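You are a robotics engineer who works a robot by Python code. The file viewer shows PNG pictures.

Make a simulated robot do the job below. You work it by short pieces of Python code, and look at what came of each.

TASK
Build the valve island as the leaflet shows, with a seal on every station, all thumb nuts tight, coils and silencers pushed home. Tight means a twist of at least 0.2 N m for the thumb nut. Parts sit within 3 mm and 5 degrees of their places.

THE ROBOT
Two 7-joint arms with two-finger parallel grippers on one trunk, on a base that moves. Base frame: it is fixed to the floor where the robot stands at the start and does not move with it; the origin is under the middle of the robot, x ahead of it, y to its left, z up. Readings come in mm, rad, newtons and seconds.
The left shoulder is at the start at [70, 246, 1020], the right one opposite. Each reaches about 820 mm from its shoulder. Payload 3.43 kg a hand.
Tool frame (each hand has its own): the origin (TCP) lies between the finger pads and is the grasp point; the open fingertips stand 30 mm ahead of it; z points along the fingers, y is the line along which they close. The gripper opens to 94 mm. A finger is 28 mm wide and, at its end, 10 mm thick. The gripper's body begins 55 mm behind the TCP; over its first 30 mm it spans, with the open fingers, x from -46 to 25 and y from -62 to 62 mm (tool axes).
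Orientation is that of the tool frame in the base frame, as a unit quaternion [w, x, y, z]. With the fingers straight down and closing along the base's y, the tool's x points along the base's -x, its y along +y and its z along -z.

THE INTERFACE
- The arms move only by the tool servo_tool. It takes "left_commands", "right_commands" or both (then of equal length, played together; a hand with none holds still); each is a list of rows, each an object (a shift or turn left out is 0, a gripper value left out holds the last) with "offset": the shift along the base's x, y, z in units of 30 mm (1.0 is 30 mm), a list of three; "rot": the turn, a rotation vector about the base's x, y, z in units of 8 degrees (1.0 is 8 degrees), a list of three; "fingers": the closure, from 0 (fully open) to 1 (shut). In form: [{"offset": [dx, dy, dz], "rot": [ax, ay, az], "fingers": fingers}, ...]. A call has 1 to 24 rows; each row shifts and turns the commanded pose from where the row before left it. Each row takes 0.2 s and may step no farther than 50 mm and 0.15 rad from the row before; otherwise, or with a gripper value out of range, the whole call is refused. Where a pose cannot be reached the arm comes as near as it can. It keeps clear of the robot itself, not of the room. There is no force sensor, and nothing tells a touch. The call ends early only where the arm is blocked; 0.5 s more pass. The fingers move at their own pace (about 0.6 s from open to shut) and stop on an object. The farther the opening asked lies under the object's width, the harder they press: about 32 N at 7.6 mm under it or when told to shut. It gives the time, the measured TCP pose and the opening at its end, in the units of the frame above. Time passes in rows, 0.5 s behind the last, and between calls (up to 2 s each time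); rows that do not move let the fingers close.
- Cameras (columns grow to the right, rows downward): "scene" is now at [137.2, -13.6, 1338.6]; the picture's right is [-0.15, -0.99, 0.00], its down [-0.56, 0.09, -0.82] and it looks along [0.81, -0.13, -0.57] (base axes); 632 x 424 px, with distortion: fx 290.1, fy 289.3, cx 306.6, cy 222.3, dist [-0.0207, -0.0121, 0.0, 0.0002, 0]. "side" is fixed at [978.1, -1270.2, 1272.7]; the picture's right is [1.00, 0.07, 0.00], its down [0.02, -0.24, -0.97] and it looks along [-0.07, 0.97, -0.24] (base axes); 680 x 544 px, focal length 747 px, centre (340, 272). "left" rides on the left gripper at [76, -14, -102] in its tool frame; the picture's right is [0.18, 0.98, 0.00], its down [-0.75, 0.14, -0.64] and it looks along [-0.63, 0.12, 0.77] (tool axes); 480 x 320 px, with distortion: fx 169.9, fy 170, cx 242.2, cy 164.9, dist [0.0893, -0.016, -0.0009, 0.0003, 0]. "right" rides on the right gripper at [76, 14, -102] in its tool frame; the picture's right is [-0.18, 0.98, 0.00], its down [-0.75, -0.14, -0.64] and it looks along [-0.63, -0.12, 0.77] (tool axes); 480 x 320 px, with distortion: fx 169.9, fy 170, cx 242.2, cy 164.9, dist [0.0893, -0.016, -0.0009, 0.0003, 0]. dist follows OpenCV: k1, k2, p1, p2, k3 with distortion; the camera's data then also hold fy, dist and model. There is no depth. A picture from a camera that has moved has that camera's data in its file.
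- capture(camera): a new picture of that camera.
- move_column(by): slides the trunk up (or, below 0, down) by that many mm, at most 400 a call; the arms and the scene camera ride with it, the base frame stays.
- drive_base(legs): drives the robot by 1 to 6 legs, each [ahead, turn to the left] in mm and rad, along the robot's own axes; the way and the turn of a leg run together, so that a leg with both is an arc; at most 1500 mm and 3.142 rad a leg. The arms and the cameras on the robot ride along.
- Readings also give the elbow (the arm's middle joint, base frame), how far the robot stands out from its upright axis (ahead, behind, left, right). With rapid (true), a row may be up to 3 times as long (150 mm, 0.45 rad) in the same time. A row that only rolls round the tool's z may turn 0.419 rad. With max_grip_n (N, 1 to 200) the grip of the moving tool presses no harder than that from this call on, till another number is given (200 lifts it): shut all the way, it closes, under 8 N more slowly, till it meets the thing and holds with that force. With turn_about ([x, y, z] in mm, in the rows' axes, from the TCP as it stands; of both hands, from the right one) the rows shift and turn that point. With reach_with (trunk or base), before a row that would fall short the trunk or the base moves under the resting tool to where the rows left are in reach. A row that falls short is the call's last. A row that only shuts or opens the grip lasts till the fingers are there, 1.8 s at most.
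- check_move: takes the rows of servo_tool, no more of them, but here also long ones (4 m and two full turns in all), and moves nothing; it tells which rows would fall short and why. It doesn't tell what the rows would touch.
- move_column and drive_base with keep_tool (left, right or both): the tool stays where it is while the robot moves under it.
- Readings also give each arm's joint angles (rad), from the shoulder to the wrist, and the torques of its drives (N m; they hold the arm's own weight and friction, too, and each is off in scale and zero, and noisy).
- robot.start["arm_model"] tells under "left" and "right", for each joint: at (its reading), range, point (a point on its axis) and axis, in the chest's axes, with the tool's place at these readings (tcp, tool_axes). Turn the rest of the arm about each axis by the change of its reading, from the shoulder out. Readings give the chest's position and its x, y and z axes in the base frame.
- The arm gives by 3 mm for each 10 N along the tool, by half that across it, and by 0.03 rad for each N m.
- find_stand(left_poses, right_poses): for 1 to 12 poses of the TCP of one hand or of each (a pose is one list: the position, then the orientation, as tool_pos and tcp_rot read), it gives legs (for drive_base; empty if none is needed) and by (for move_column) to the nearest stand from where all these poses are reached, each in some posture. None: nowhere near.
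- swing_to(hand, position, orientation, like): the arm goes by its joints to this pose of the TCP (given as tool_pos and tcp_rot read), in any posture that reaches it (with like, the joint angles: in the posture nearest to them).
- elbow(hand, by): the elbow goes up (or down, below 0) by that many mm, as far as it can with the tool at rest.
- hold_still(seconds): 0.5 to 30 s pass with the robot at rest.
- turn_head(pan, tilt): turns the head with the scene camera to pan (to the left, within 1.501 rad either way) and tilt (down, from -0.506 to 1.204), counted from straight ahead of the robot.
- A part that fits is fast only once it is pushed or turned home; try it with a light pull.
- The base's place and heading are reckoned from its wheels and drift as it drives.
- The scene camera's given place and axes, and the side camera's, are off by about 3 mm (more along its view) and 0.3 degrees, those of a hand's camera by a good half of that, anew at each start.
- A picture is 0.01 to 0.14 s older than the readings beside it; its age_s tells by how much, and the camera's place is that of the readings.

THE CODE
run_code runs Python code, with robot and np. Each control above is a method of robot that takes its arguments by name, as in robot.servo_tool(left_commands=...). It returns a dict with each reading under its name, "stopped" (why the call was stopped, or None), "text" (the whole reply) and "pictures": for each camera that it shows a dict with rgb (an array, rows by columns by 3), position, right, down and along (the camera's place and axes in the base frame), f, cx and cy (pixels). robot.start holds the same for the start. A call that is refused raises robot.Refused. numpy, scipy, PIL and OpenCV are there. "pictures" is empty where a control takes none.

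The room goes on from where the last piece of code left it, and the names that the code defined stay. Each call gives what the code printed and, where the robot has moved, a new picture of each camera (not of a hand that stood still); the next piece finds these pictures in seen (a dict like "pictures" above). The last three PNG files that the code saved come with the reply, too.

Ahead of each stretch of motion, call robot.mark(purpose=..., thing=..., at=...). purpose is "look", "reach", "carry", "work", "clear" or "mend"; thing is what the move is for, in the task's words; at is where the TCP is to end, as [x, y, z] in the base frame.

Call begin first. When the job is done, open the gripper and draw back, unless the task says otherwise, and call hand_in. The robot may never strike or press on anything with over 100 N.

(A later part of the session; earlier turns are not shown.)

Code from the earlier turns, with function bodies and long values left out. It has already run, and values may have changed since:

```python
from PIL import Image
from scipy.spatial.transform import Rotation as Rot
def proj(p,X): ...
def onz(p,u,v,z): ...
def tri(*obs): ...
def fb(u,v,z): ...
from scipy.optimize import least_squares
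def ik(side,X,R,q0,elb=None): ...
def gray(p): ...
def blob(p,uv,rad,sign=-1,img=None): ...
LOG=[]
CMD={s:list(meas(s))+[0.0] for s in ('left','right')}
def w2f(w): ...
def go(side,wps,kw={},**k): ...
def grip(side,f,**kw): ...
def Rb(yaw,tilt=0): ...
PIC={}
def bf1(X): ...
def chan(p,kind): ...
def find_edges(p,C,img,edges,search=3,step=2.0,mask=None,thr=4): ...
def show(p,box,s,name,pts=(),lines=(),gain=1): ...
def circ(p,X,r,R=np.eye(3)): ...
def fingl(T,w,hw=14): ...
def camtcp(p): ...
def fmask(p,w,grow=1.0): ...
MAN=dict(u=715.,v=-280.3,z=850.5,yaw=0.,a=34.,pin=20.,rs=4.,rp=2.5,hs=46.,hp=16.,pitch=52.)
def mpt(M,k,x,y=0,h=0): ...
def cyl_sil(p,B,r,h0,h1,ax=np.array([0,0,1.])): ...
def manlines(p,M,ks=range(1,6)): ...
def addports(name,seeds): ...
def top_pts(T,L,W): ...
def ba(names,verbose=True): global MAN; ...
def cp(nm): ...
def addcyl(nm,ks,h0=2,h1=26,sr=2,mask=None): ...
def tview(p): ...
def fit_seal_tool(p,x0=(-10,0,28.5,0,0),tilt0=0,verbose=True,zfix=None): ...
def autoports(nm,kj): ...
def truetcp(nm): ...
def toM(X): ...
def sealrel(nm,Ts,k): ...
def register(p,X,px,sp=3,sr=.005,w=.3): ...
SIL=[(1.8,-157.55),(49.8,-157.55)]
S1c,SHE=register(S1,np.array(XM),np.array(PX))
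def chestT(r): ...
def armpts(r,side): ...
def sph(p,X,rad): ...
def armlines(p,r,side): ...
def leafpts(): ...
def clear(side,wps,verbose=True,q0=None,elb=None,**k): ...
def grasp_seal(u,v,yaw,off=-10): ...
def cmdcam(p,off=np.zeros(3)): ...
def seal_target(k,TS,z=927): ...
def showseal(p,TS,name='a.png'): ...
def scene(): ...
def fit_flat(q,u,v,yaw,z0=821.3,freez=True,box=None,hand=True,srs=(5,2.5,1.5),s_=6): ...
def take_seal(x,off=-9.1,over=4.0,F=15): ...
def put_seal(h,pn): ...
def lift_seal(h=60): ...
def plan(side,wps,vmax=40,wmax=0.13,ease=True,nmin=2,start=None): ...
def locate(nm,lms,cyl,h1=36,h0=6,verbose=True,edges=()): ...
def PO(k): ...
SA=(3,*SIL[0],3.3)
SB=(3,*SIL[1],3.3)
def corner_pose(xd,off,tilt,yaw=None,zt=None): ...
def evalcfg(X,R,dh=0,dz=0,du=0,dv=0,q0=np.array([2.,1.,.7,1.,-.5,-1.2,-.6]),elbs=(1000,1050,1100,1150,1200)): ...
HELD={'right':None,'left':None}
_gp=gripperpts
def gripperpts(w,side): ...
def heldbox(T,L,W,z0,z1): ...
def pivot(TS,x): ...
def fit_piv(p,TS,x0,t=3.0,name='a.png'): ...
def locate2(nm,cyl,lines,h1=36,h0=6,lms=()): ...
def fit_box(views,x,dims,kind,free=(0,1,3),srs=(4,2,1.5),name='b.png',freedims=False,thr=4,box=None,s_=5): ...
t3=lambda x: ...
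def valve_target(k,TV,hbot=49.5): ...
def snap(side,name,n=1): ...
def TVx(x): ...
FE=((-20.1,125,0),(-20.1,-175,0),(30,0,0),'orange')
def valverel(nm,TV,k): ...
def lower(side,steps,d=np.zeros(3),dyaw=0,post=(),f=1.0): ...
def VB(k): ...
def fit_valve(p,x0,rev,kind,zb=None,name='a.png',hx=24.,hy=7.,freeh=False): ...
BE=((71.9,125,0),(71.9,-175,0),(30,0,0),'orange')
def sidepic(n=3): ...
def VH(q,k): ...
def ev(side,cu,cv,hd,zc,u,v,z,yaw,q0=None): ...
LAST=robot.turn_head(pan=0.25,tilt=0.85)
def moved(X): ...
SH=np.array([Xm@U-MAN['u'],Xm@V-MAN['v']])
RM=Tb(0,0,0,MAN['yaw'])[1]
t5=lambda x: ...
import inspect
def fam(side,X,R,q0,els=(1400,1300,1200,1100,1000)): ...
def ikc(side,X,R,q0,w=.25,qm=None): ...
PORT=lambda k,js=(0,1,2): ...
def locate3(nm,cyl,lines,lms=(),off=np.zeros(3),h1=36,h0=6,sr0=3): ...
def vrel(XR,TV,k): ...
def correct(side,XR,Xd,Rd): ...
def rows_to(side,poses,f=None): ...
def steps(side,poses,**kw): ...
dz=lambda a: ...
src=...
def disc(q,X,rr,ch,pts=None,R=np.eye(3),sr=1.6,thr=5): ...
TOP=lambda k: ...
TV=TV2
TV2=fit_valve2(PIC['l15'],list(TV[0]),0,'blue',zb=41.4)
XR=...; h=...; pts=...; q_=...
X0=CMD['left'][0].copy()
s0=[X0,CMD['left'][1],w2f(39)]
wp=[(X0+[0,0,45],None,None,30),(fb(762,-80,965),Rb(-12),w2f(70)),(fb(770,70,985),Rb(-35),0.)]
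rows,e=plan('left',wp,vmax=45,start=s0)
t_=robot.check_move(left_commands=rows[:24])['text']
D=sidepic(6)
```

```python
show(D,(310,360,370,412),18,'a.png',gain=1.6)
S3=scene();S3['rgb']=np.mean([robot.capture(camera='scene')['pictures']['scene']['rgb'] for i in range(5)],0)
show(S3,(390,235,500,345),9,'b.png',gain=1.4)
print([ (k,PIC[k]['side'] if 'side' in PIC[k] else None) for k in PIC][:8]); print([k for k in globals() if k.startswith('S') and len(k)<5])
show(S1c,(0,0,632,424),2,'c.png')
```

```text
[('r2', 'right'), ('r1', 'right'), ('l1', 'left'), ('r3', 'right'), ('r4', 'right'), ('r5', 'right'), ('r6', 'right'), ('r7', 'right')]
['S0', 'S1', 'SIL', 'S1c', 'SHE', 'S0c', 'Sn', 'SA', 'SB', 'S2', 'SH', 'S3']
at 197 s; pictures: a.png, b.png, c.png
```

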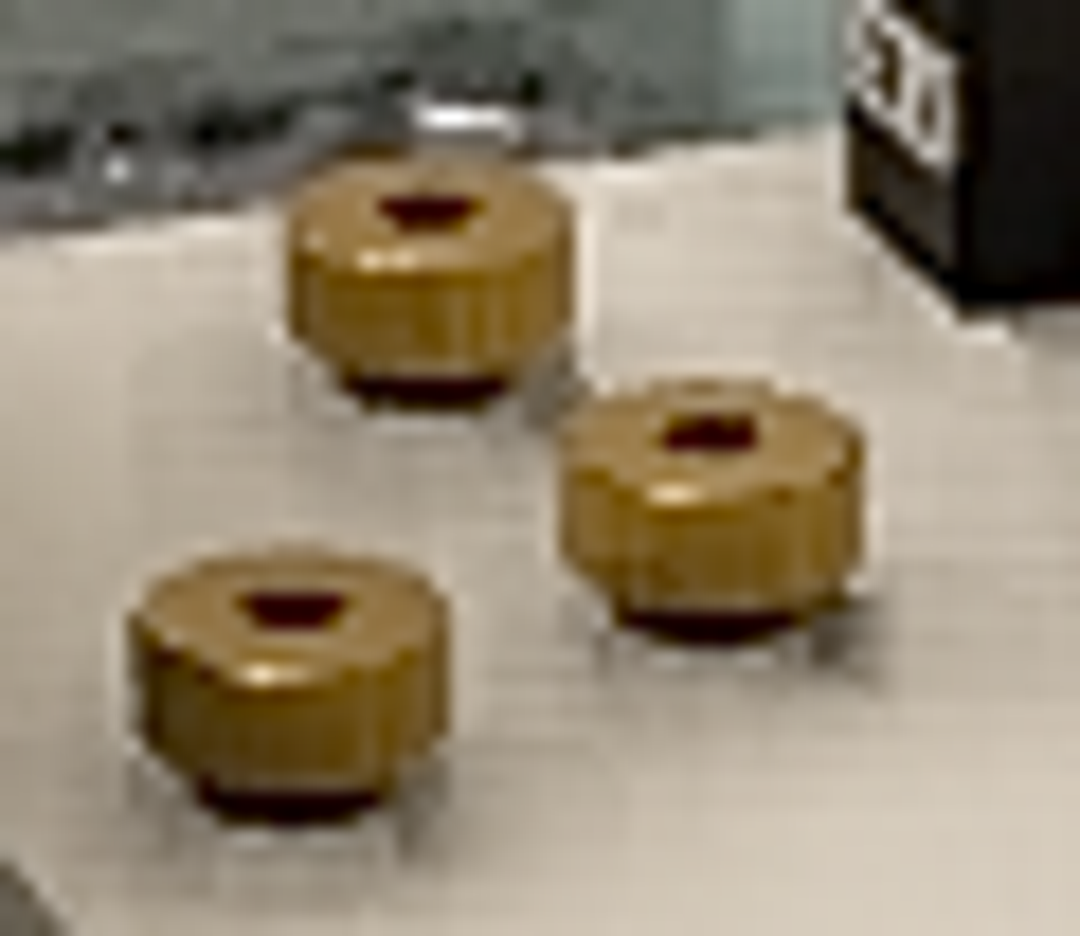

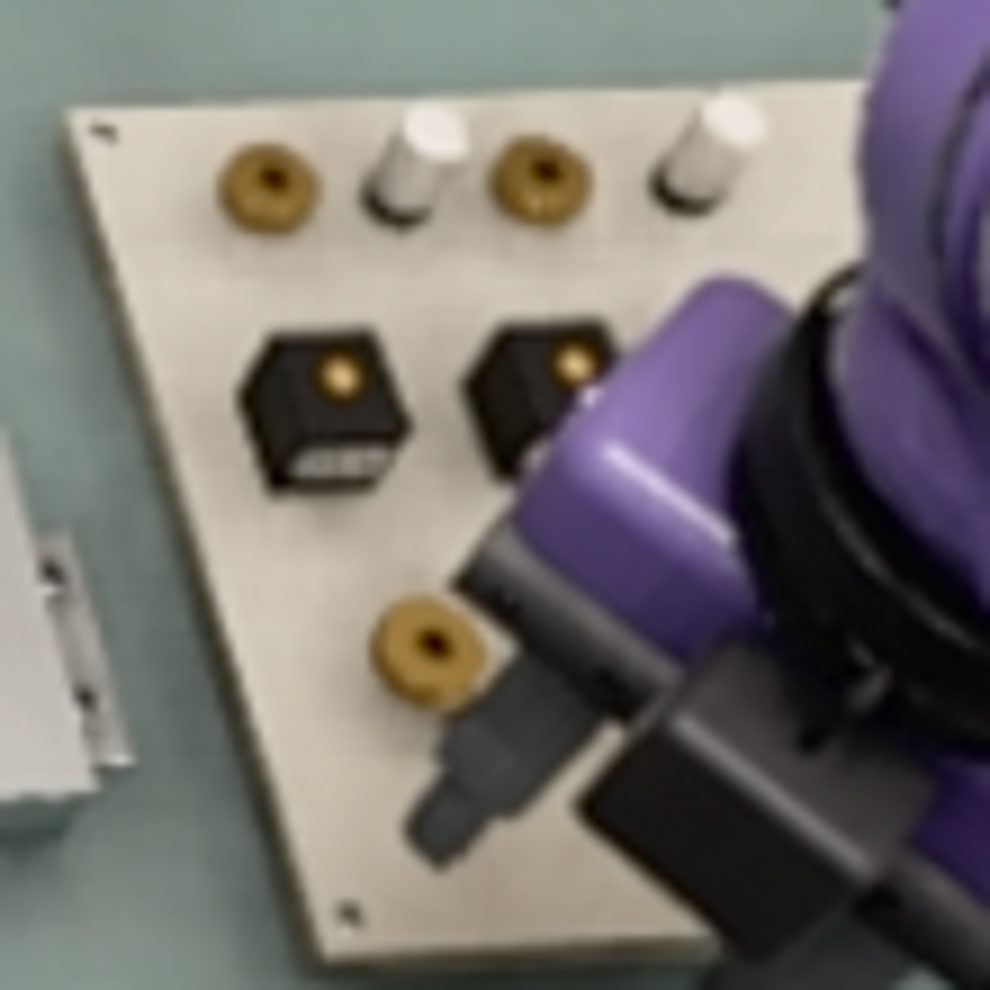

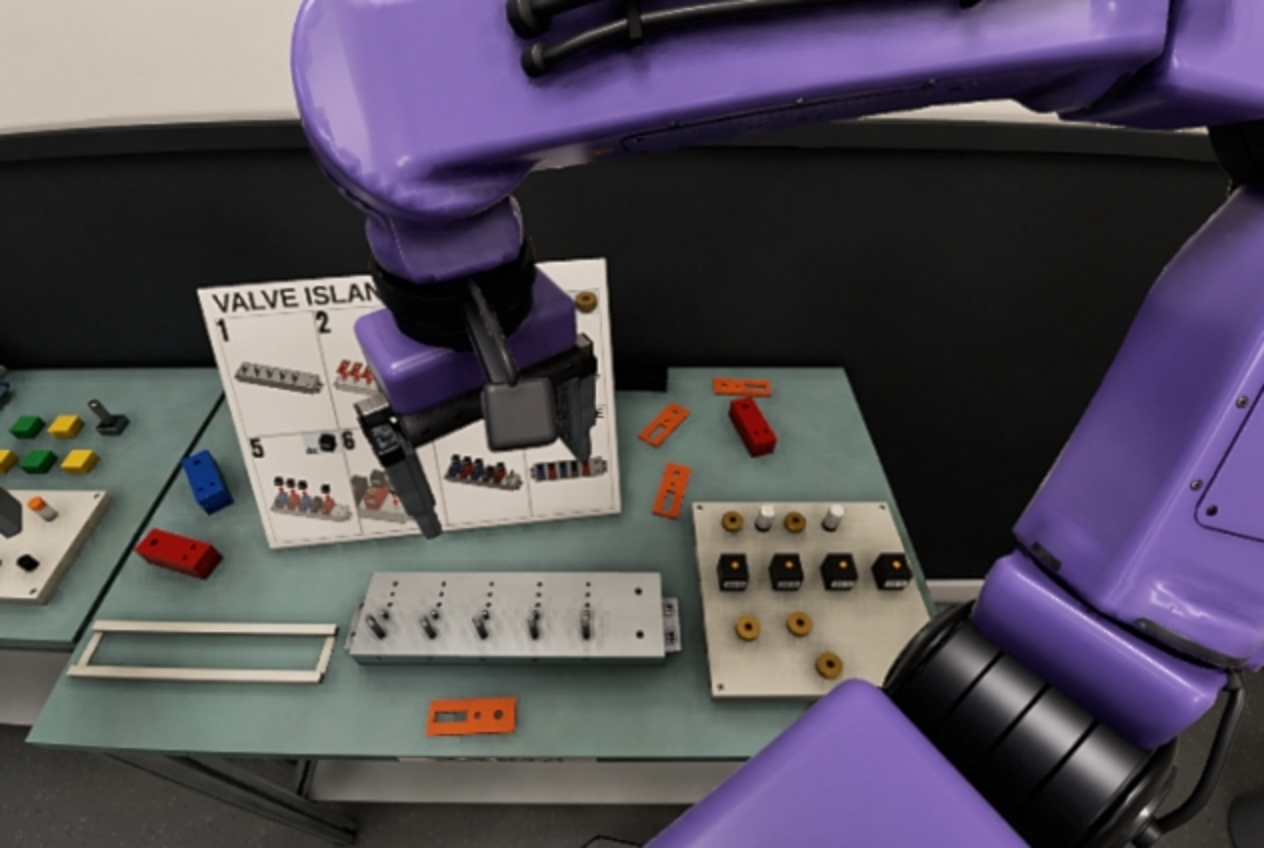

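```python
print(SH)
So=dict(S1c);So['position']=S1c['position']+fb(SH[0],SH[1],0) if len(SH)==2 else S1c['position']+SH
print(bf1(So['position']-S1c['position']))
q50,XR,pts=locate4('r50',[],[FE,BE][:0],[SA,SB,(5,50,7,2.6,33),(5,50,-7,2.6,33),(3,50,7,2.6,33),(3,50,-7,2.6,33)],off=np.zeros(3))
def bl(p,uv,r,sign=-1,img=None):
    b=blob(p,uv,r,sign,img);return b[0]
sd=lambda x,y:(260+(x+.5)/4.5-.5,270+(y+.5)/4.5-.5)
s3=lambda x,y:(390+(x+.5)/9-.5,235+(y+.5)/9-.5)
so=lambda x,y:((x+.5)/2-.5,(y+.5)/2-.5)
obs={'n1':[(D,sd(332,456)),(S3,s3(432,643)),(So,so(749,627)),(q50,(440/2.5-.3,18/2.5-.3))],
'n2':[(D,sd(403,513)),(So,so(799,622))],'n3':[(D,sd(298,557)),(So,so(830,664))],
'n4':[(D,sd(686,409)),(S3,s3(272,178)),(So,so(733,519))],'n5':[(D,sd(781,484)),(S3,s3(544,171)),(So,so(796,520))],
'scr1':[(D,sd(140,485)),(S3,s3(348,912)),(So,so(720,687)),(q50,(544/2.5-.3,176/2.5-.3))]}
TR={}
for k,o in obs.items():
    oo=[(p,*(bl(p,uv,2.5 if p is not q50 else 6) if k!='scr1' else uv)) for p,uv in o];X,e=tri(*oo);TR[k]=X;print(k,bf1(X),e)
obs={'c1':[(D,sd(490,376)),(S3,s3(340,377)),(So,so(734,565))],'c2':[(D,sd(560,434)),(S3,s3(574,364)),(So,so(788,565))],'c3':[(D,sd(636,498)),(So,so(842,565))],'c4':[(D,sd(721,567)),(So,so(894,565))]}
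for k,o in obs.items():
    oo=[(p,*bl(p,uv,3,1)) for p,uv in o];X,e=tri(*oo);TR[k]=X;print(k,bf1(X),e)
obs={'s1':[(D,sd(736,388)),(S3,s3(437,132)),(So,so(767,511))],'s2':[(D,sd(853,472)),(S3,s3(733,122)),(So,so(836,511))]}
for k,o in obs.items():
    X,e=tri(*[(p,*uv) for p,uv in o]);TR[k]=X;print(k,bf1(X),e)
def nutlines(p,X,R=np.eye(3),r=12,hh=10,rc=8,h=14):
    ez=R[:,2];C=[circ(p,X,r,R),circ(p,X-hh*ez,r,R),circ(p,X-h*ez,rc,R),circ(p,X,4,R)];return C
show(D,(310,360,370,412),18,'a.png',lines=sum([nutlines(D,TR[k]) for k in ('n1','n2','n3')],[]),gain=1.6)
show(q50,(150,0,210,40),16,'b.png',lines=nutlines(q50,TR['n1']),gain=1.3)
```

```text
[ -2.847 -12.484]
[ -2.8 -12.5   0. ]
r50 true-cmd [ 0.2 -0.1 -0.2] rot [-0.02  0.05 -0.11] rms 11.39 6
n1 [ 716.6 -568.9  851.8] [3.3, 9.3, 18.7, 8.3]
n2 [ 711.8 -637.   857.6] [7.1, 7.1]
n3 [ 669.3 -656.5  857.1] [7.7, 7.7]
n4 [ 845.3 -575.2  851.8] [4.2, 14.7, 16.4]
n5 [ 843.7 -648.9  851.8] [4.7, 15.3, 17.1]
scr1 [ 661.2 -535.1  837.2] [2.5, 9.1, 17.6, 7.5]
c1 [ 776.2 -564.8  868.5] [4.6, 13.7, 15.5]
c2 [ 773.3 -624.2  868.9] [6.8, 11.8, 13.5]
c3 [ 766.4 -691.9  875.7] [6.7, 6.7]
c4 [ 765.3 -749.5  876.1] [7.8, 7.8]
s1 [ 844.2 -612.1  871.3] [5.6, 14.8, 17.0]
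s2 [ 843.5 -691.8  871.2] [6.5, 15.3, 17.9]
at 197 s; pictures: a.png, b.png
```

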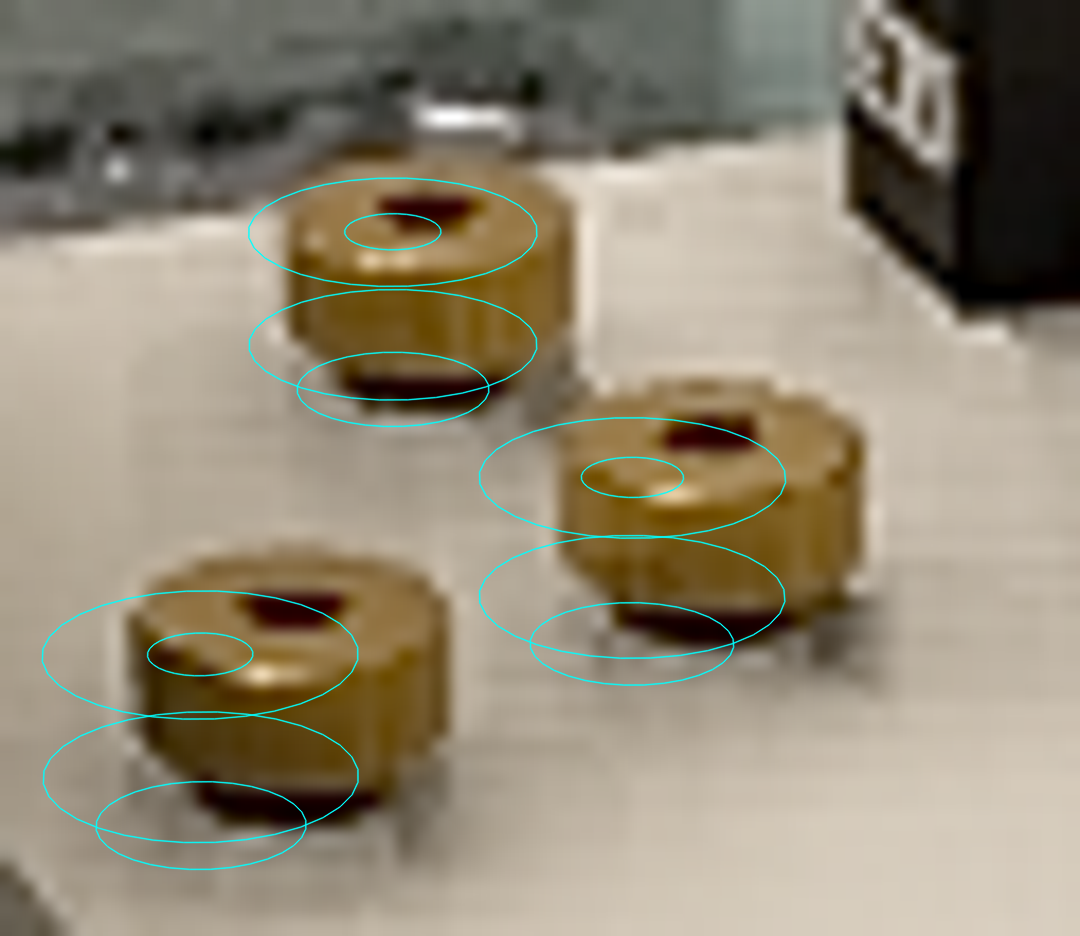

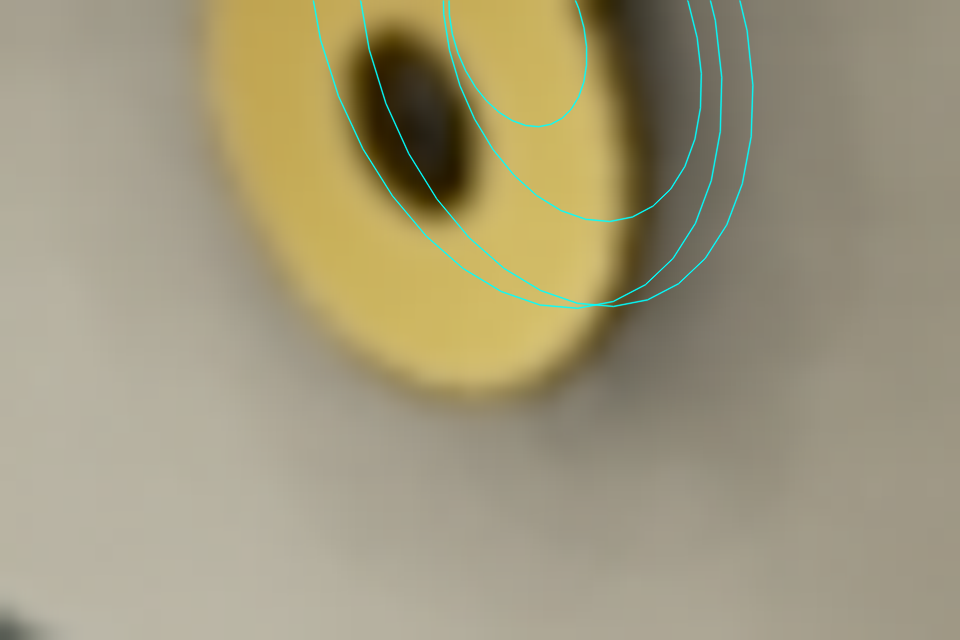

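```python
LM=[mpt(MAN,3,*SIL[0]),mpt(MAN,3,*SIL[1])]+[mpt(MAN,k,50,y,33) for k in (1,2,3,5) for y in (7,-7)]+[mpt(MAN,k,0,0,42) for k in range(1,6)]
q50=cmdcam(PIC['r50'])
show(q50,(70,40,210,230),5,'a.png',pts=proj(q50,LM),gain=1.3)
show(S3,(230,265,410,345),6,'b.png',pts=proj(S3,LM),gain=1.3)
show(D,(250,275,370,375),9,'c.png',pts=proj(D,LM),gain=1.3)
```

```text
at 197 s; pictures: a.png, b.png, c.png
```

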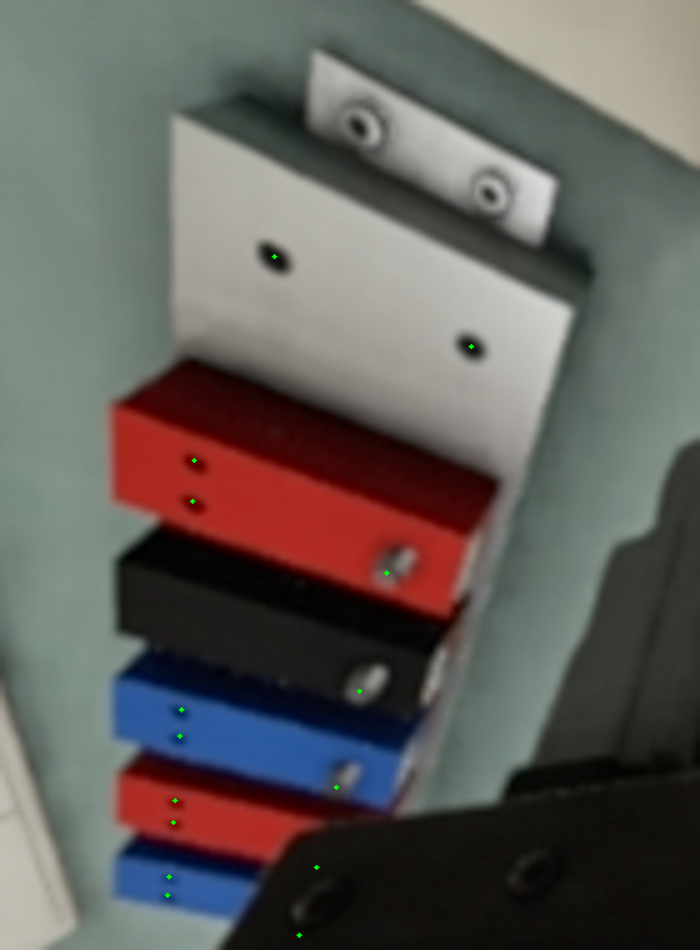

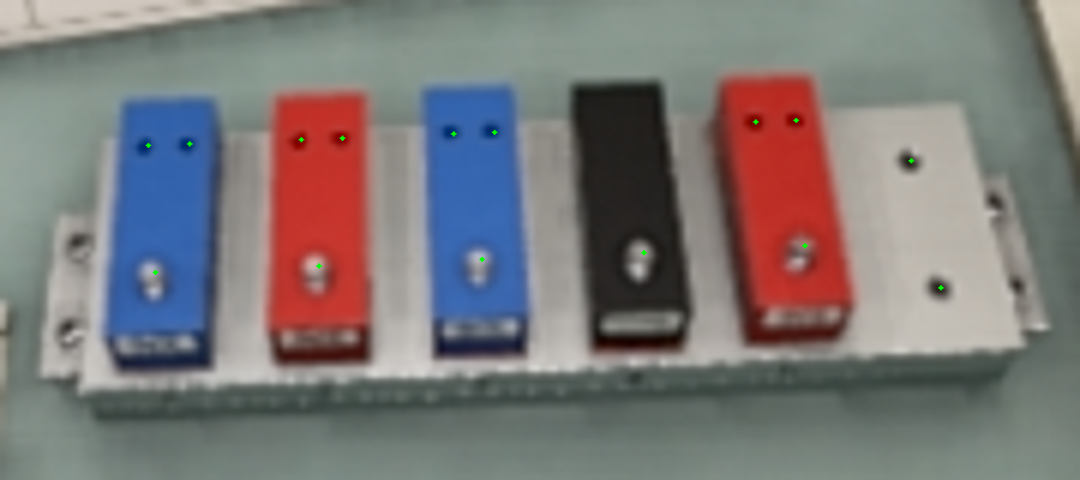

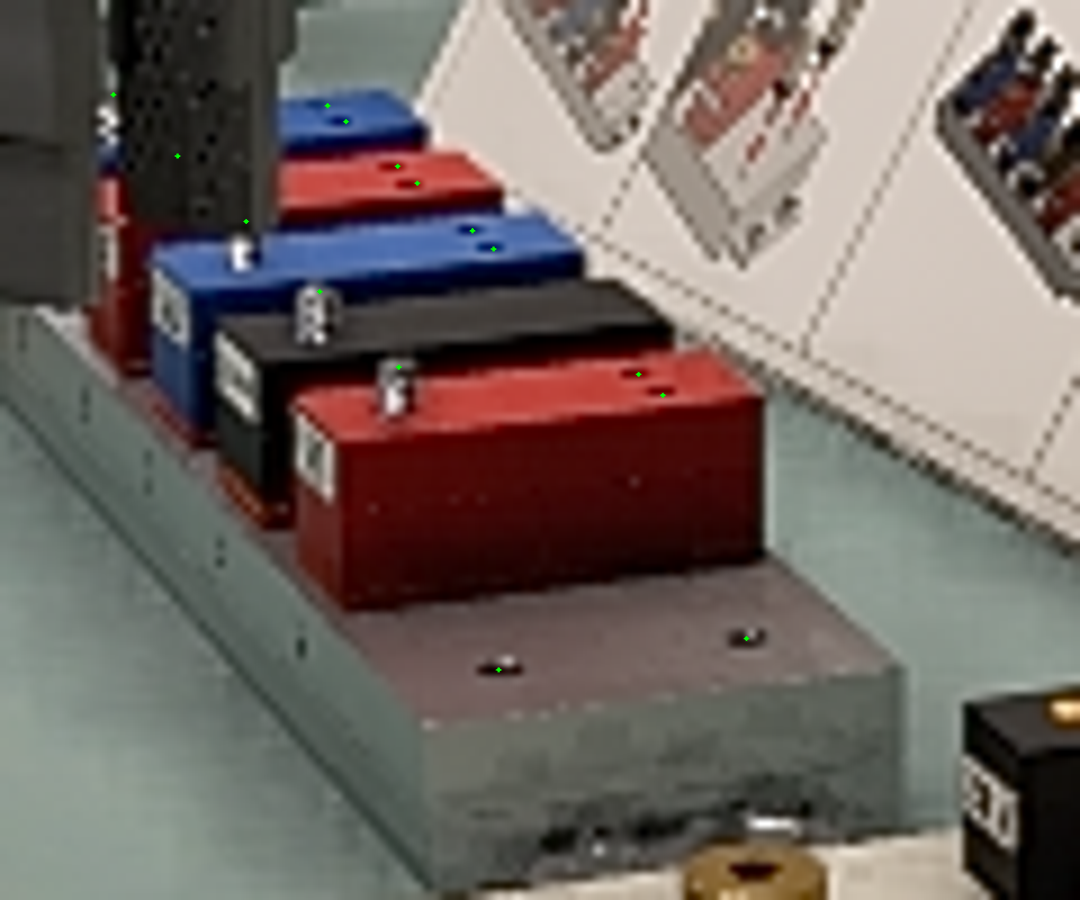

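```python
obs={'n1':[(D,sd(332,456)),(S3,s3(432,643)),(q50,(440/2.5-.3,18/2.5-.3))],
'n4':[(D,sd(686,409)),(S3,s3(272,178))],'n5':[(D,sd(781,484)),(S3,s3(544,171))],
'scr1':[(D,sd(140,485)),(S3,s3(348,912)),(q50,(544/2.5-.3,176/2.5-.3))]}
for k,o in obs.items():
    oo=[(p,*(bl(p,uv,2.5 if p is not q50 else 6) if k!='scr1' else uv)) for p,uv in o];X,e=tri(*oo);TR[k]=X;print(k,bf1(X),e)
obs={'c1':[(D,sd(490,376)),(S3,s3(340,377))],'c2':[(D,sd(560,434)),(S3,s3(574,364))]}
for k,o in obs.items():
    oo=[(p,*bl(p,uv,3,1)) for p,uv in o];X,e=tri(*oo);TR[k]=X;print(k,bf1(X),e)
obs={'s1':[(D,sd(736,388)),(S3,s3(437,132))],'s2':[(D,sd(853,472)),(S3,s3(733,122))]}
for k,o in obs.items():
    X,e=tri(*[(p,*uv) for p,uv in o]);TR[k]=X;print(k,bf1(X),e)
zn=TR['n1'][2];zc=TR['c1'][2]
# old picture: offset found from the parts seen in both
for k,uv,zz,sg in (('n1',so(749,627),zn,-1),('n4',so(733,519),zn,-1),('n5',so(796,520),zn,-1),('c1',so(734,565),zc,1),('c2',so(788,565),zc,1)):
    print(k,bf1(TR[k]-onz(S1c,*bl(S1c,uv,2.5,sg),zz)))
for k,uv,uo,zz,sg in (('n2',sd(403,513),so(799,622),zn,-1),('n3',sd(298,557),so(830,664),zn,-1),('c3',sd(636,498),so(842,565),zc,1),('c4',sd(721,567),so(894,565),zc,1)):
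    TR[k]=onz(D,*bl(D,uv,2.5,sg),zz);print(k,bf1(TR[k]),bf1(TR[k]-onz(S1c,*bl(S1c,uo,2.5,sg),zz)))
show(D,(310,360,370,412),18,'a.png',lines=sum([nutlines(D,TR[k]) for k in ('n1','n2','n3')],[]),gain=1.6)
show(q50,(150,0,210,40),16,'b.png',lines=nutlines(q50,TR['n1']),gain=1.3)
```

```text
n1 [ 721.9 -561.3  849.8] [0.5, 0.4, 0.1]
n4 [ 852.7 -562.5  850.5] [0.1, 0.1]
n5 [ 852.1 -636.2  850.2] [0.3, 0.3]
scr1 [ 665.8 -527.9  835.4] [0.3, 0.5, 0.3]
c1 [ 782.9 -552.8  867.6] [0.3, 0.3]
c2 [ 779.4 -613.6  867.9] [3.4, 3.4]
s1 [ 852.4 -599.6  870.4] [1.0, 1.0]
s2 [ 852.9 -679.2  870. ] [1.5, 1.5]
n1 [14.3  9.5  0. ]
n4 [13.7 13.7  0.7]
n5 [16.2 13.5  0.4]
c1 [13.8 11.5  0. ]
c2 [11.6  8.7  0.2]
n2 [ 727.6 -613.7  849.8] [17.2 11.3  0. ]
n3 [ 684.2 -635.1  849.8] [17.6  9.4  0. ]
c3 [ 784.3 -667.4  867.6] [18.2 13.1  0. ]
c4 [ 785.1 -724.7  867.6] [21.  13.6  0. ]
at 197 s; pictures: a.png, b.png
```

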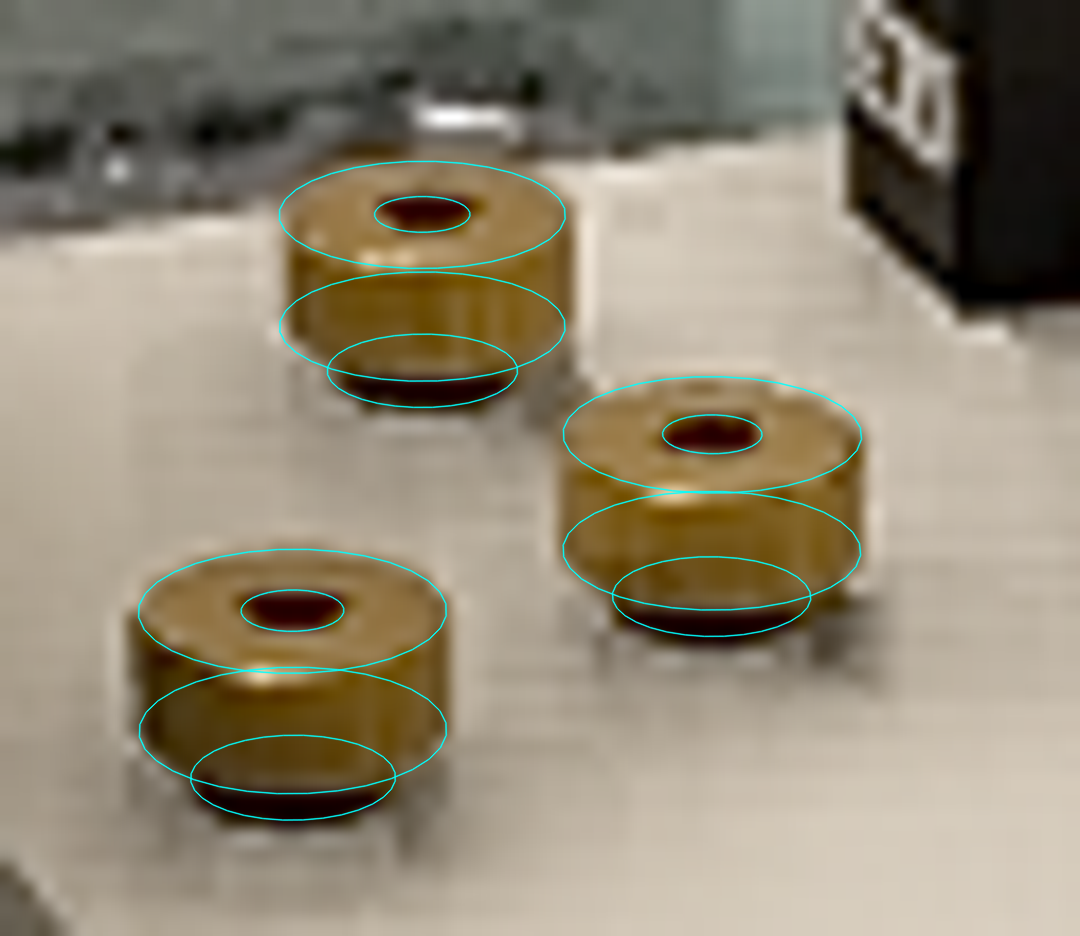

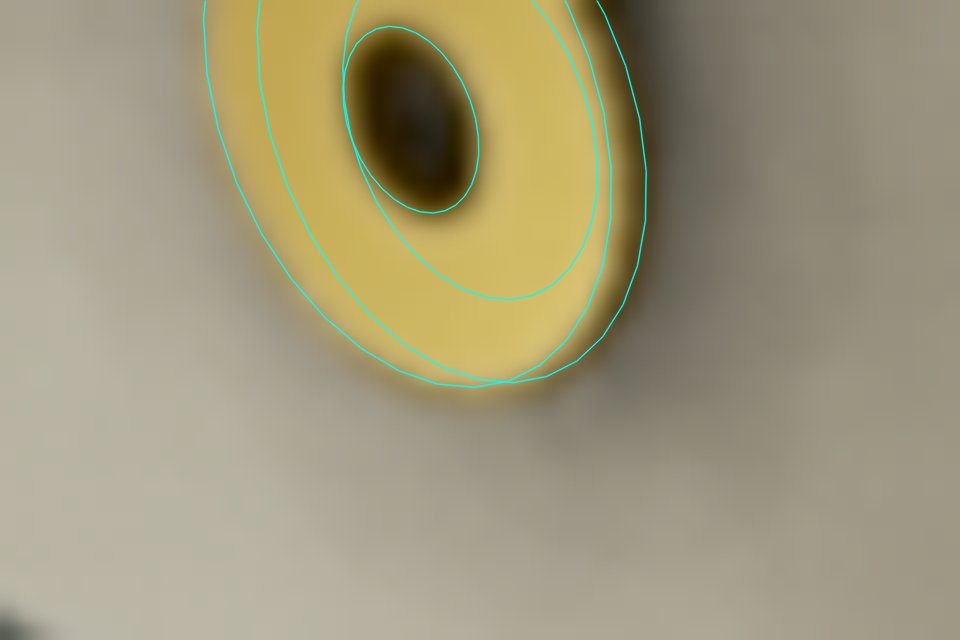

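```python
C,Rc_=chestT(LAST);q0=np.array(LAST['right_joint angles'])
def post(X,yaw,q0,side='right'):
    C,Rc_=chestT(LAST);q,er=ik(side,Rc_.T@(X-C),Rc_.T@Rb(yaw),q0);return q,er
for nm,X in [(k,TR[k]*[1,1,0]+[0,0,871]) for k in ('n1','n2','n3','n4','n5','c1','c4','s1','s2')]+[(k,mpt(MAN,k,0,0,70)) for k in range(1,6)]:
    q,er=post(X,128,q0);qc,_=ikc('right',X,Rb(128),q0);print(nm,q.round(2),round(er,1),'J7 centred',qc[6].round(2),'yaw for J7=-2.8: %.0f, +2.8: %.0f'%(128+np.degrees(q[6]+2.8),128+np.degrees(q[6]-2.8)))
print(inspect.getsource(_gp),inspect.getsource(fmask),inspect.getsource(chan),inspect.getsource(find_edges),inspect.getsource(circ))
```

```text
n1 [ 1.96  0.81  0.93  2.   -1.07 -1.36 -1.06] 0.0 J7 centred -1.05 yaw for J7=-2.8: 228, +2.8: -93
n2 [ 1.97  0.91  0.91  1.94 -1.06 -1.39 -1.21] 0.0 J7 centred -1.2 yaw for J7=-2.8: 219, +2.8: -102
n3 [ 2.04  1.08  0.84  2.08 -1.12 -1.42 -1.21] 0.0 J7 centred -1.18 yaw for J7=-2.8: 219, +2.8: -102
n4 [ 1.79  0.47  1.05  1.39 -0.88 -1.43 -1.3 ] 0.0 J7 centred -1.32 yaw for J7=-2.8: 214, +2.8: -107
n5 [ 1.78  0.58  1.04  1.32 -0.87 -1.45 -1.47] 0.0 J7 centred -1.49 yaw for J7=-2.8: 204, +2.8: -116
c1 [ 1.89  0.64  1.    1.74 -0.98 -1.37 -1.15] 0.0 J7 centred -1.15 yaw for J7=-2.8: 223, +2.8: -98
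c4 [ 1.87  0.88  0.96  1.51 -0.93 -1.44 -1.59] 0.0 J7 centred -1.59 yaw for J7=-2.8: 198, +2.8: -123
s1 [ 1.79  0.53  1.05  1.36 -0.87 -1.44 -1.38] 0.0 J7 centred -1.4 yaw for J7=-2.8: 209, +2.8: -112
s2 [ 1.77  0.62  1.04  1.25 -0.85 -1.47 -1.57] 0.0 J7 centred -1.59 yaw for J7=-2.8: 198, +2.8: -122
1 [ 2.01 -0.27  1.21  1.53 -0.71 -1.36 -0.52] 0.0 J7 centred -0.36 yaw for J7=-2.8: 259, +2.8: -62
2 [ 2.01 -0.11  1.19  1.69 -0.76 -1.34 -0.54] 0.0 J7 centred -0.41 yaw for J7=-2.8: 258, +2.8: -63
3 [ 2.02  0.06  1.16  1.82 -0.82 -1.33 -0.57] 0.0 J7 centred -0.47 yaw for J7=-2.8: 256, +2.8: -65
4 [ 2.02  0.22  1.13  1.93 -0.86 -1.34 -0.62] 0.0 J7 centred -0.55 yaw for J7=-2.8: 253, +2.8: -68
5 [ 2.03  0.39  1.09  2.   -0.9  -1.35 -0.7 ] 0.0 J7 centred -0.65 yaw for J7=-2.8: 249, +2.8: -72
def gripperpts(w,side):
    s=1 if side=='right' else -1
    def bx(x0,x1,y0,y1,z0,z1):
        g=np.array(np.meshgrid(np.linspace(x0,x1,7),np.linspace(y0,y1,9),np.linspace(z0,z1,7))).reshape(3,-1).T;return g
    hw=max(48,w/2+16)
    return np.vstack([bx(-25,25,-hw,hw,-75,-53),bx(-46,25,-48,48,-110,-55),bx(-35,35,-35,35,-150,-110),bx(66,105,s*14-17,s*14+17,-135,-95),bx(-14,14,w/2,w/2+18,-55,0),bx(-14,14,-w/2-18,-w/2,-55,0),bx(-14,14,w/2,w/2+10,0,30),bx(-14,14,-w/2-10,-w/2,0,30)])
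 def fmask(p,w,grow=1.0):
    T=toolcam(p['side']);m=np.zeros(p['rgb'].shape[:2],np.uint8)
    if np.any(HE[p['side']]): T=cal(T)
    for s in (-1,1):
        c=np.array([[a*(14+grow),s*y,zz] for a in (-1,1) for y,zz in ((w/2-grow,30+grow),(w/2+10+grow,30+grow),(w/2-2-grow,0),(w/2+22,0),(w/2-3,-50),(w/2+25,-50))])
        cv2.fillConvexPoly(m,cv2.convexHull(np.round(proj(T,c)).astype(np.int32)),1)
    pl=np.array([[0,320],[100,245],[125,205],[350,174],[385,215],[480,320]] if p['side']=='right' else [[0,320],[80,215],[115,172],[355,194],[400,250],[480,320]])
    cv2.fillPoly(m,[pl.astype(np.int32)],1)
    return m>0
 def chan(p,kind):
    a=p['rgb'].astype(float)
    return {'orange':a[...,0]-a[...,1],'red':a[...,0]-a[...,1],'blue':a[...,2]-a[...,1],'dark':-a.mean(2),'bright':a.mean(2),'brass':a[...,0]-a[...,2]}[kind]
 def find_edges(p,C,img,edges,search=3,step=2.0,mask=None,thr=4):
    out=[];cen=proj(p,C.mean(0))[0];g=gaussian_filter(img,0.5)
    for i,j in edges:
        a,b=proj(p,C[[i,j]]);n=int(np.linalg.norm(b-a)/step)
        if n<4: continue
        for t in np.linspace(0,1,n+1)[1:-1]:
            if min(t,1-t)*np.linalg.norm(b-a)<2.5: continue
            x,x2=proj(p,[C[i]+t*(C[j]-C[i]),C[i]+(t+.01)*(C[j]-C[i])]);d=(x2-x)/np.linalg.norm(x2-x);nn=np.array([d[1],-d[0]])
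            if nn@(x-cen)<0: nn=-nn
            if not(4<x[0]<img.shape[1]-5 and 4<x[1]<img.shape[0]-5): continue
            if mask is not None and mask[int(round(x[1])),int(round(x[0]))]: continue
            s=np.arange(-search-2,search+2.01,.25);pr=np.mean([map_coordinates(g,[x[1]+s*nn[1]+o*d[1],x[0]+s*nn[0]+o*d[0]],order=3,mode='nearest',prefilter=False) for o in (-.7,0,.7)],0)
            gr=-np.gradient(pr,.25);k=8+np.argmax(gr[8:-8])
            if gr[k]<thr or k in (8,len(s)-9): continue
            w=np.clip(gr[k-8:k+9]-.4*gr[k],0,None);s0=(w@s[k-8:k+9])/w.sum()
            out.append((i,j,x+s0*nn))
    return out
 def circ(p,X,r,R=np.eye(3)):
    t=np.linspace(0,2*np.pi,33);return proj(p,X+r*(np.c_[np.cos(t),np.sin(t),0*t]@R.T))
at 197 s; pictures: none, as the robot has not moved
```

```python
from scipy.spatial import ConvexHull
from scipy.ndimage import map_coordinates,gaussian_filter
AA=np.linspace(0,2*np.pi,72,endpoint=False);RING=np.c_[np.cos(AA),np.sin(AA),0*AA]
def hull2(p,P):
    x=proj(p,P);return x[ConvexHull(x).vertices]
def sdist(poly,E):
    a=poly;b=np.roll(poly,-1,0);d=b-a;n=np.c_[d[:,1],-d[:,0]]/np.linalg.norm(d,axis=1)[:,None]
    return ((E[:,None]-a[None])*n[None]).sum(2).max(1)
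def poly_edges(poly,img,sr,mask=None,thr=4,step=1.2):
    g=gaussian_filter(img,.5);a=poly;b=np.roll(poly,-1,0);L=np.r_[0,np.cumsum(np.linalg.norm(b-a,axis=1))];out=[]
    s=np.arange(-sr-2,sr+2.01,.25)
    for t in np.arange(0,L[-1],step):
        i=np.searchsorted(L,t,'right')-1;d=(b[i]-a[i])/(L[i+1]-L[i]);x=a[i]+d*(t-L[i]);nn=np.array([d[1],-d[0]])
        if not(3<x[0]<img.shape[1]-4 and 3<x[1]<img.shape[0]-4): continue
        if mask is not None and mask[int(round(x[1])),int(round(x[0]))]: continue
        pr=map_coordinates(g,[x[1]+s*nn[1],x[0]+s*nn[0]],order=3,mode='nearest',prefilter=False);gr=-np.gradient(pr,.25);k=8+np.argmax(gr[8:-8])
        if gr[k]<thr or k in (8,len(s)-9): continue
        w=np.clip(gr[k-8:k+9]-.4*gr[k],0,None);out.append(x+nn*(w@s[k-8:k+9])/w.sum())
    return np.array(out).reshape(-1,2)
def fit_sil(p,parts,pose,x0,prior,mask=None,srs=(4,2,1.5),name='a.png',thr=4,gain=1.5,extra=None):
    """parts: (points in the part's frame, image bright inside, free bias); pose(x)->X,R"""
    x=np.r_[x0,np.zeros(len(parts))];n=len(x0)
    for sr in srs:
        X,R=pose(x);EE=[poly_edges(hull2(p,P@R.T+X),im,sr,mask,thr) for P,im,b in parts]
        def f(x):
            X,R=pose(x)
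            return np.concatenate([sdist(hull2(p,P@R.T+X),E)-x[n+i] for i,((P,im,b),E) in enumerate(zip(parts,EE)) if len(E)]+[prior(x),x[n:]*np.array([1/max(b,1e-3)*.3 for P,im,b in parts])])
        s=least_squares(f,x,loss='soft_l1',f_scale=.3,diff_step=None);x=s.x
    X,R=pose(x);H=[hull2(p,P@R.T+X) for P,im,b in parts];al=np.vstack(H)
    print('fit',x.round(2),'rms',np.std(s.fun).round(2),[len(E) for E in EE])
    if name:
        box=tuple(int(a) for a in (max(0,al[:,0].min()-18),max(0,al[:,1].min()-18),min(p['rgb'].shape[1],al[:,0].max()+18),min(p['rgb'].shape[0],al[:,1].max()+18)))
        show(p,box,min(14,800/max(box[2]-box[0],box[3]-box[1])),name,np.vstack(EE),[np.vstack([h,h[:1]]) for h in H]+(extra(X,R) if extra else []),gain)
    return x[:n]
NH=np.vstack([RING*11.5,RING*12-[0,0,.6],RING*12-[0,0,9.4],RING*11.5-[0,0,10]]);NB=RING*4
def brass(p):
    a=p['rgb'].astype(float);return 150*(np.minimum(a[...,0],a[...,1]*1.35)-a[...,2])/(a.mean(2)+25)
def nut_world(q,X,name='a.png',zw=3):
    X=np.array(X);m=fmask(q,q['w']) if 'w' in q else None
    x=fit_sil(q,[(NH,brass(q),.05),(NB,-gray(q),.5)],lambda x:(x[:3],np.eye(3)),X,lambda x:[(x[2]-X[2])*zw],m,name=name);print(bf1(x));return x
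N1=TR['n1']*[1,1,0]
wp=[(N1+fb(-14,6,925),Rb(198),w2f(38)),(N1+[0,0,897],Rb(215),None,20)]
clear('right',wp,vmax=35,wmax=.14)
robot.mark(purpose='reach',thing='thumb nut for station 5',at=(N1+[0,0,870.5]).tolist())
go('right',wp,vmax=35,wmax=.14)
snap('right','r51',3);q_=cmdcam(PIC['r51'])
x_=nut_world(q_,TR['n1'])
Image.fromarray(PIC['r51']['rgb'].astype(np.uint8)).resize((1200,800),Image.BICUBIC).save('b.png')
```

```text
n 13 grip/wrist/forearm-leaflet, wall: [163. 250. 258. 346.] at [12 12 12 12] ik err 0.0 q [ 1.82  0.9   1.18  2.01 -1.04 -1.58 -2.5 ] elb [ 471. -770. 1166.]
right t 200.8 uvz [ 720.9 -562.2  897.6] err [-1.  -0.9  0.6] rot err [-0.12  0.2  -0.13] w 38.6 q [ 1.84  0.89  1.17  2.01 -1.03 -1.58 -2.5 ] elb [ 467. -772. 1164.] stop None
fit [ 892.44 -197.97  849.8     0.47   -0.19] rms 0.54 [46, 21]
[ 722.4 -560.2  849.8]
at 201 s; pictures: scene, right, side, a.png, b.png
```

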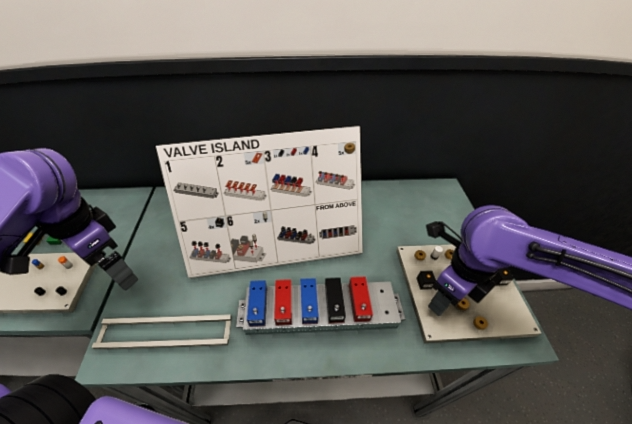

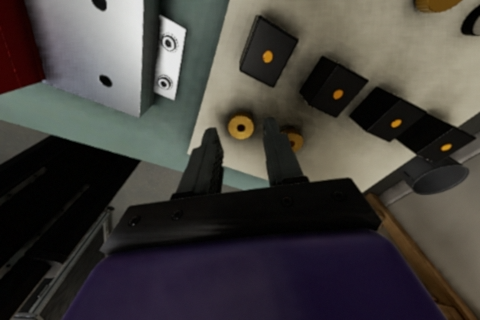

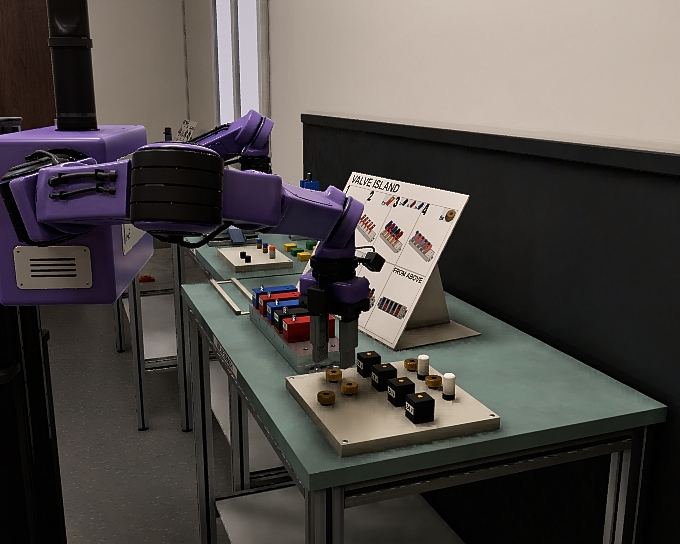

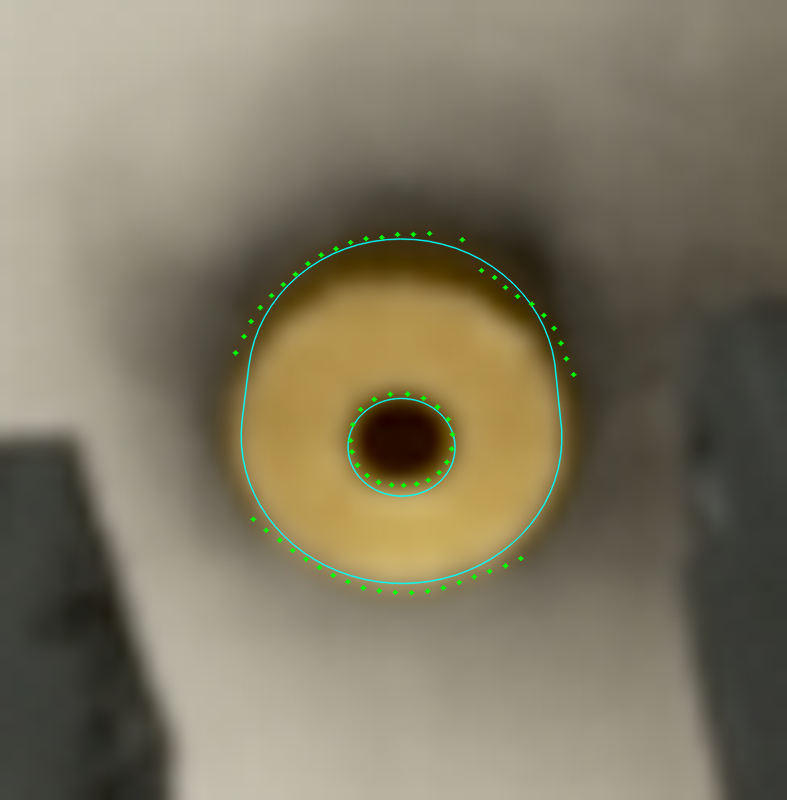

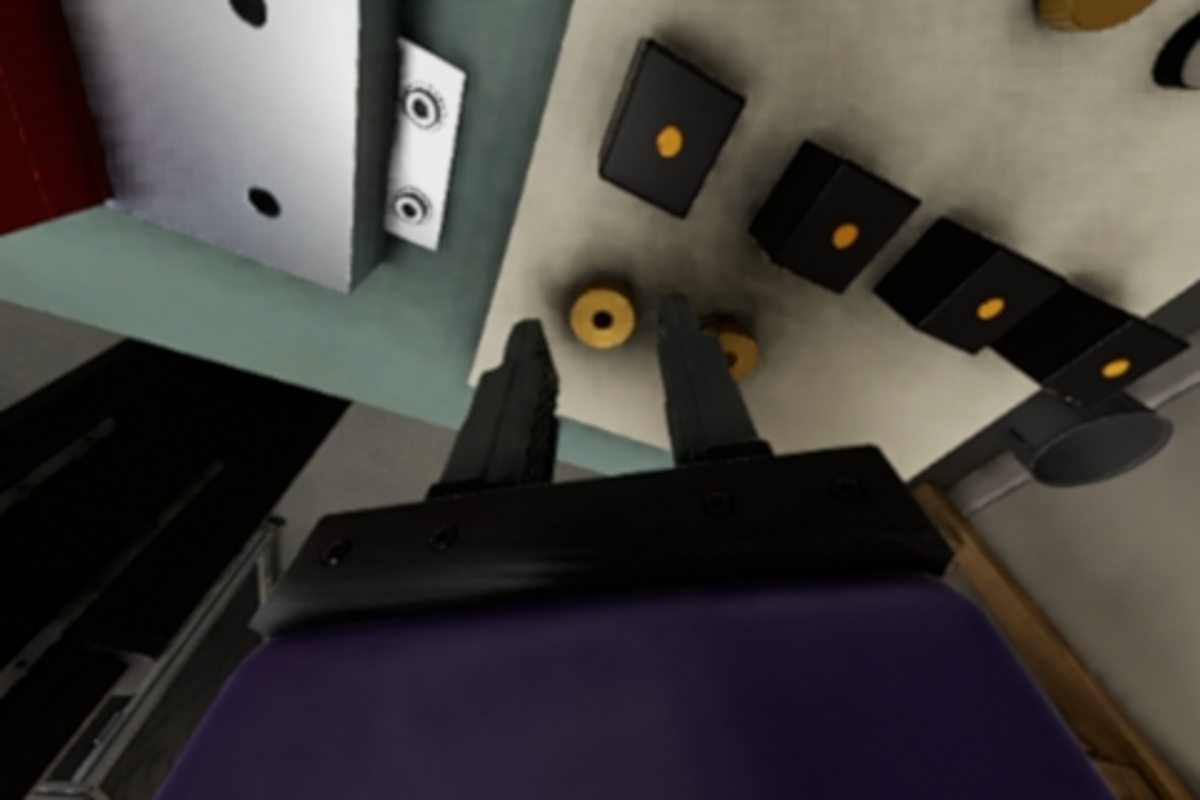

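```python
NT=RING*11.7
def red(p): return p['rgb'][...,0].astype(float)
def nut_world(q,X,name='a.png',zw=3):
    X=np.array(X);m=fmask(q,q['w']) if 'w' in q else None
    x=fit_sil(q,[(NT,red(q),.4),(NB,-red(q),.5)],lambda x:(x[:3],np.eye(3)),X,lambda x:[(x[2]-X[2])*zw],m,name=name,srs=(3,2,1.5));print(bf1(x));return x
def nut_hand(p,x0,name='a.png',zw=3):
    T=tview(p);m=fmask(p,p['w'],0);B=np.diag([-1.,1,-1])
    pose=lambda x:(x[:3],B@Rot.from_euler('y',np.radians(x[3])).as_matrix())
    x=fit_sil(T,[(NT,red(p),.4),(NB,-red(p),.5)],pose,np.r_[x0,0],lambda x:[(x[2]-x0[2])*zw,x[3]*1],m,name=name,srs=(3,2,1.5),extra=lambda X,R:[circ(T,X-10*R[:,2],12,R)]);return x
x_=nut_world(q_,TR['n1'],name='b.png')
for zz in (848,852): nut_world(q_,TR['n1']*[1,1,0]+[0,0,zz],name=None)
nut_world(q_,TR['n1'],name=None,zw=.01)
```

```text
fit [ 892.84 -197.41  849.79    0.42   -0.22] rms 0.1 [62, 21]
[ 723.  -559.9  849.8]
fit [ 892.23 -198.11  848.      0.56   -0.18] rms 0.1 [61, 21]
[ 722.1 -560.2  848. ]
fit [ 893.6  -196.55  852.      0.24   -0.29] rms 0.09 [63, 22]
[ 724.  -559.4  852. ]
fit [ 894.69 -195.32  855.17   -0.01   -0.37] rms 0.09 [64, 22]
[ 725.5 -558.8  855.2]
at 201 s; pictures: b.png
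```

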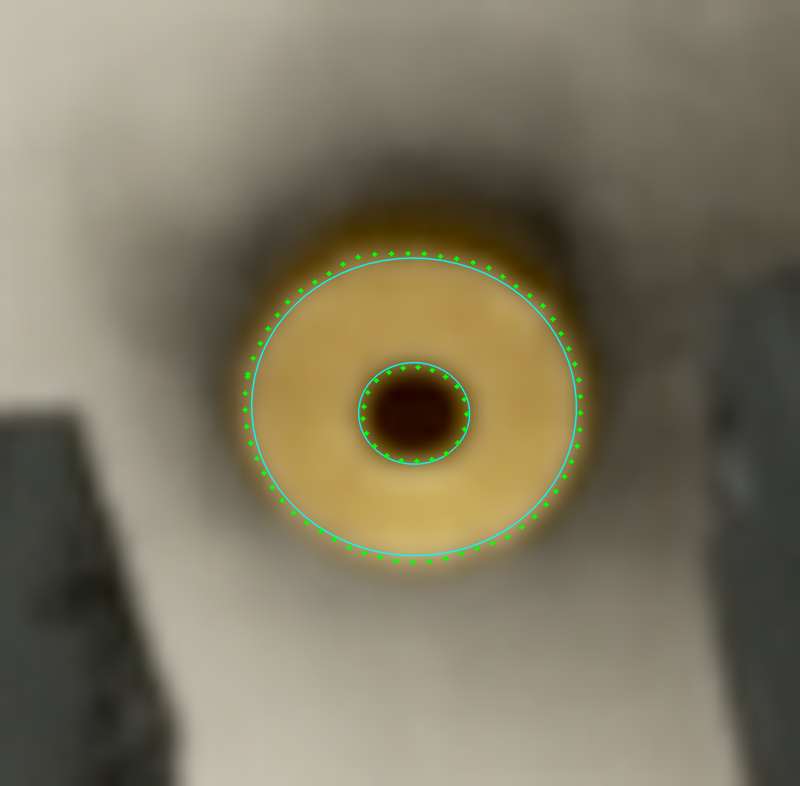

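```python
G=x_*[1,1,0]
go('right',[(G+[0,0,884],None,w2f(34),14),(G+[0,0,870.3],None,None,10)])
grip('right',1.0,max_grip_n=25)
snap('right','r52',3)
xn=nut_hand(PIC['r52'],[0,0,21])
nut_hand(PIC['r52'],[0,0,23],name=None)
q_=cmdcam(PIC['r52']);show(q_,(140,40,360,200),5,'b.png',gain=1.5)
D=sidepic(4);show(D,(290,320,380,410),10,'c.png',gain=1.7,lines=nutlines(D,TR['n1']))
```

```text
right t 201.9 uvz [ 722.9 -560.6  870.3] err [-0.1 -0.7  0. ] rot err [-0.12  0.2  -0.13] w 33.6 q [ 1.79  0.87  1.14  1.99 -1.1  -1.52 -2.51] elb [ 478. -767. 1157.] stop None
right t 203.1 uvz [ 722.3 -560.7  870.5] err [-0.7 -0.9  0.2] rot err [-0.12  0.2  -0.13] w 23.8 q [ 1.79  0.88  1.14  2.   -1.1  -1.52 -2.51] elb [ 474. -769. 1158.] stop None
fit [-0.36  0.1  21.   -0.05  0.46 -0.24] rms 0.19 [39, 23]
fit [-1.62 -0.15 23.   -0.06  0.64 -0.17] rms 0.19 [38, 23]
at 203 s; pictures: scene, right, side, a.png, b.png, c.png
```

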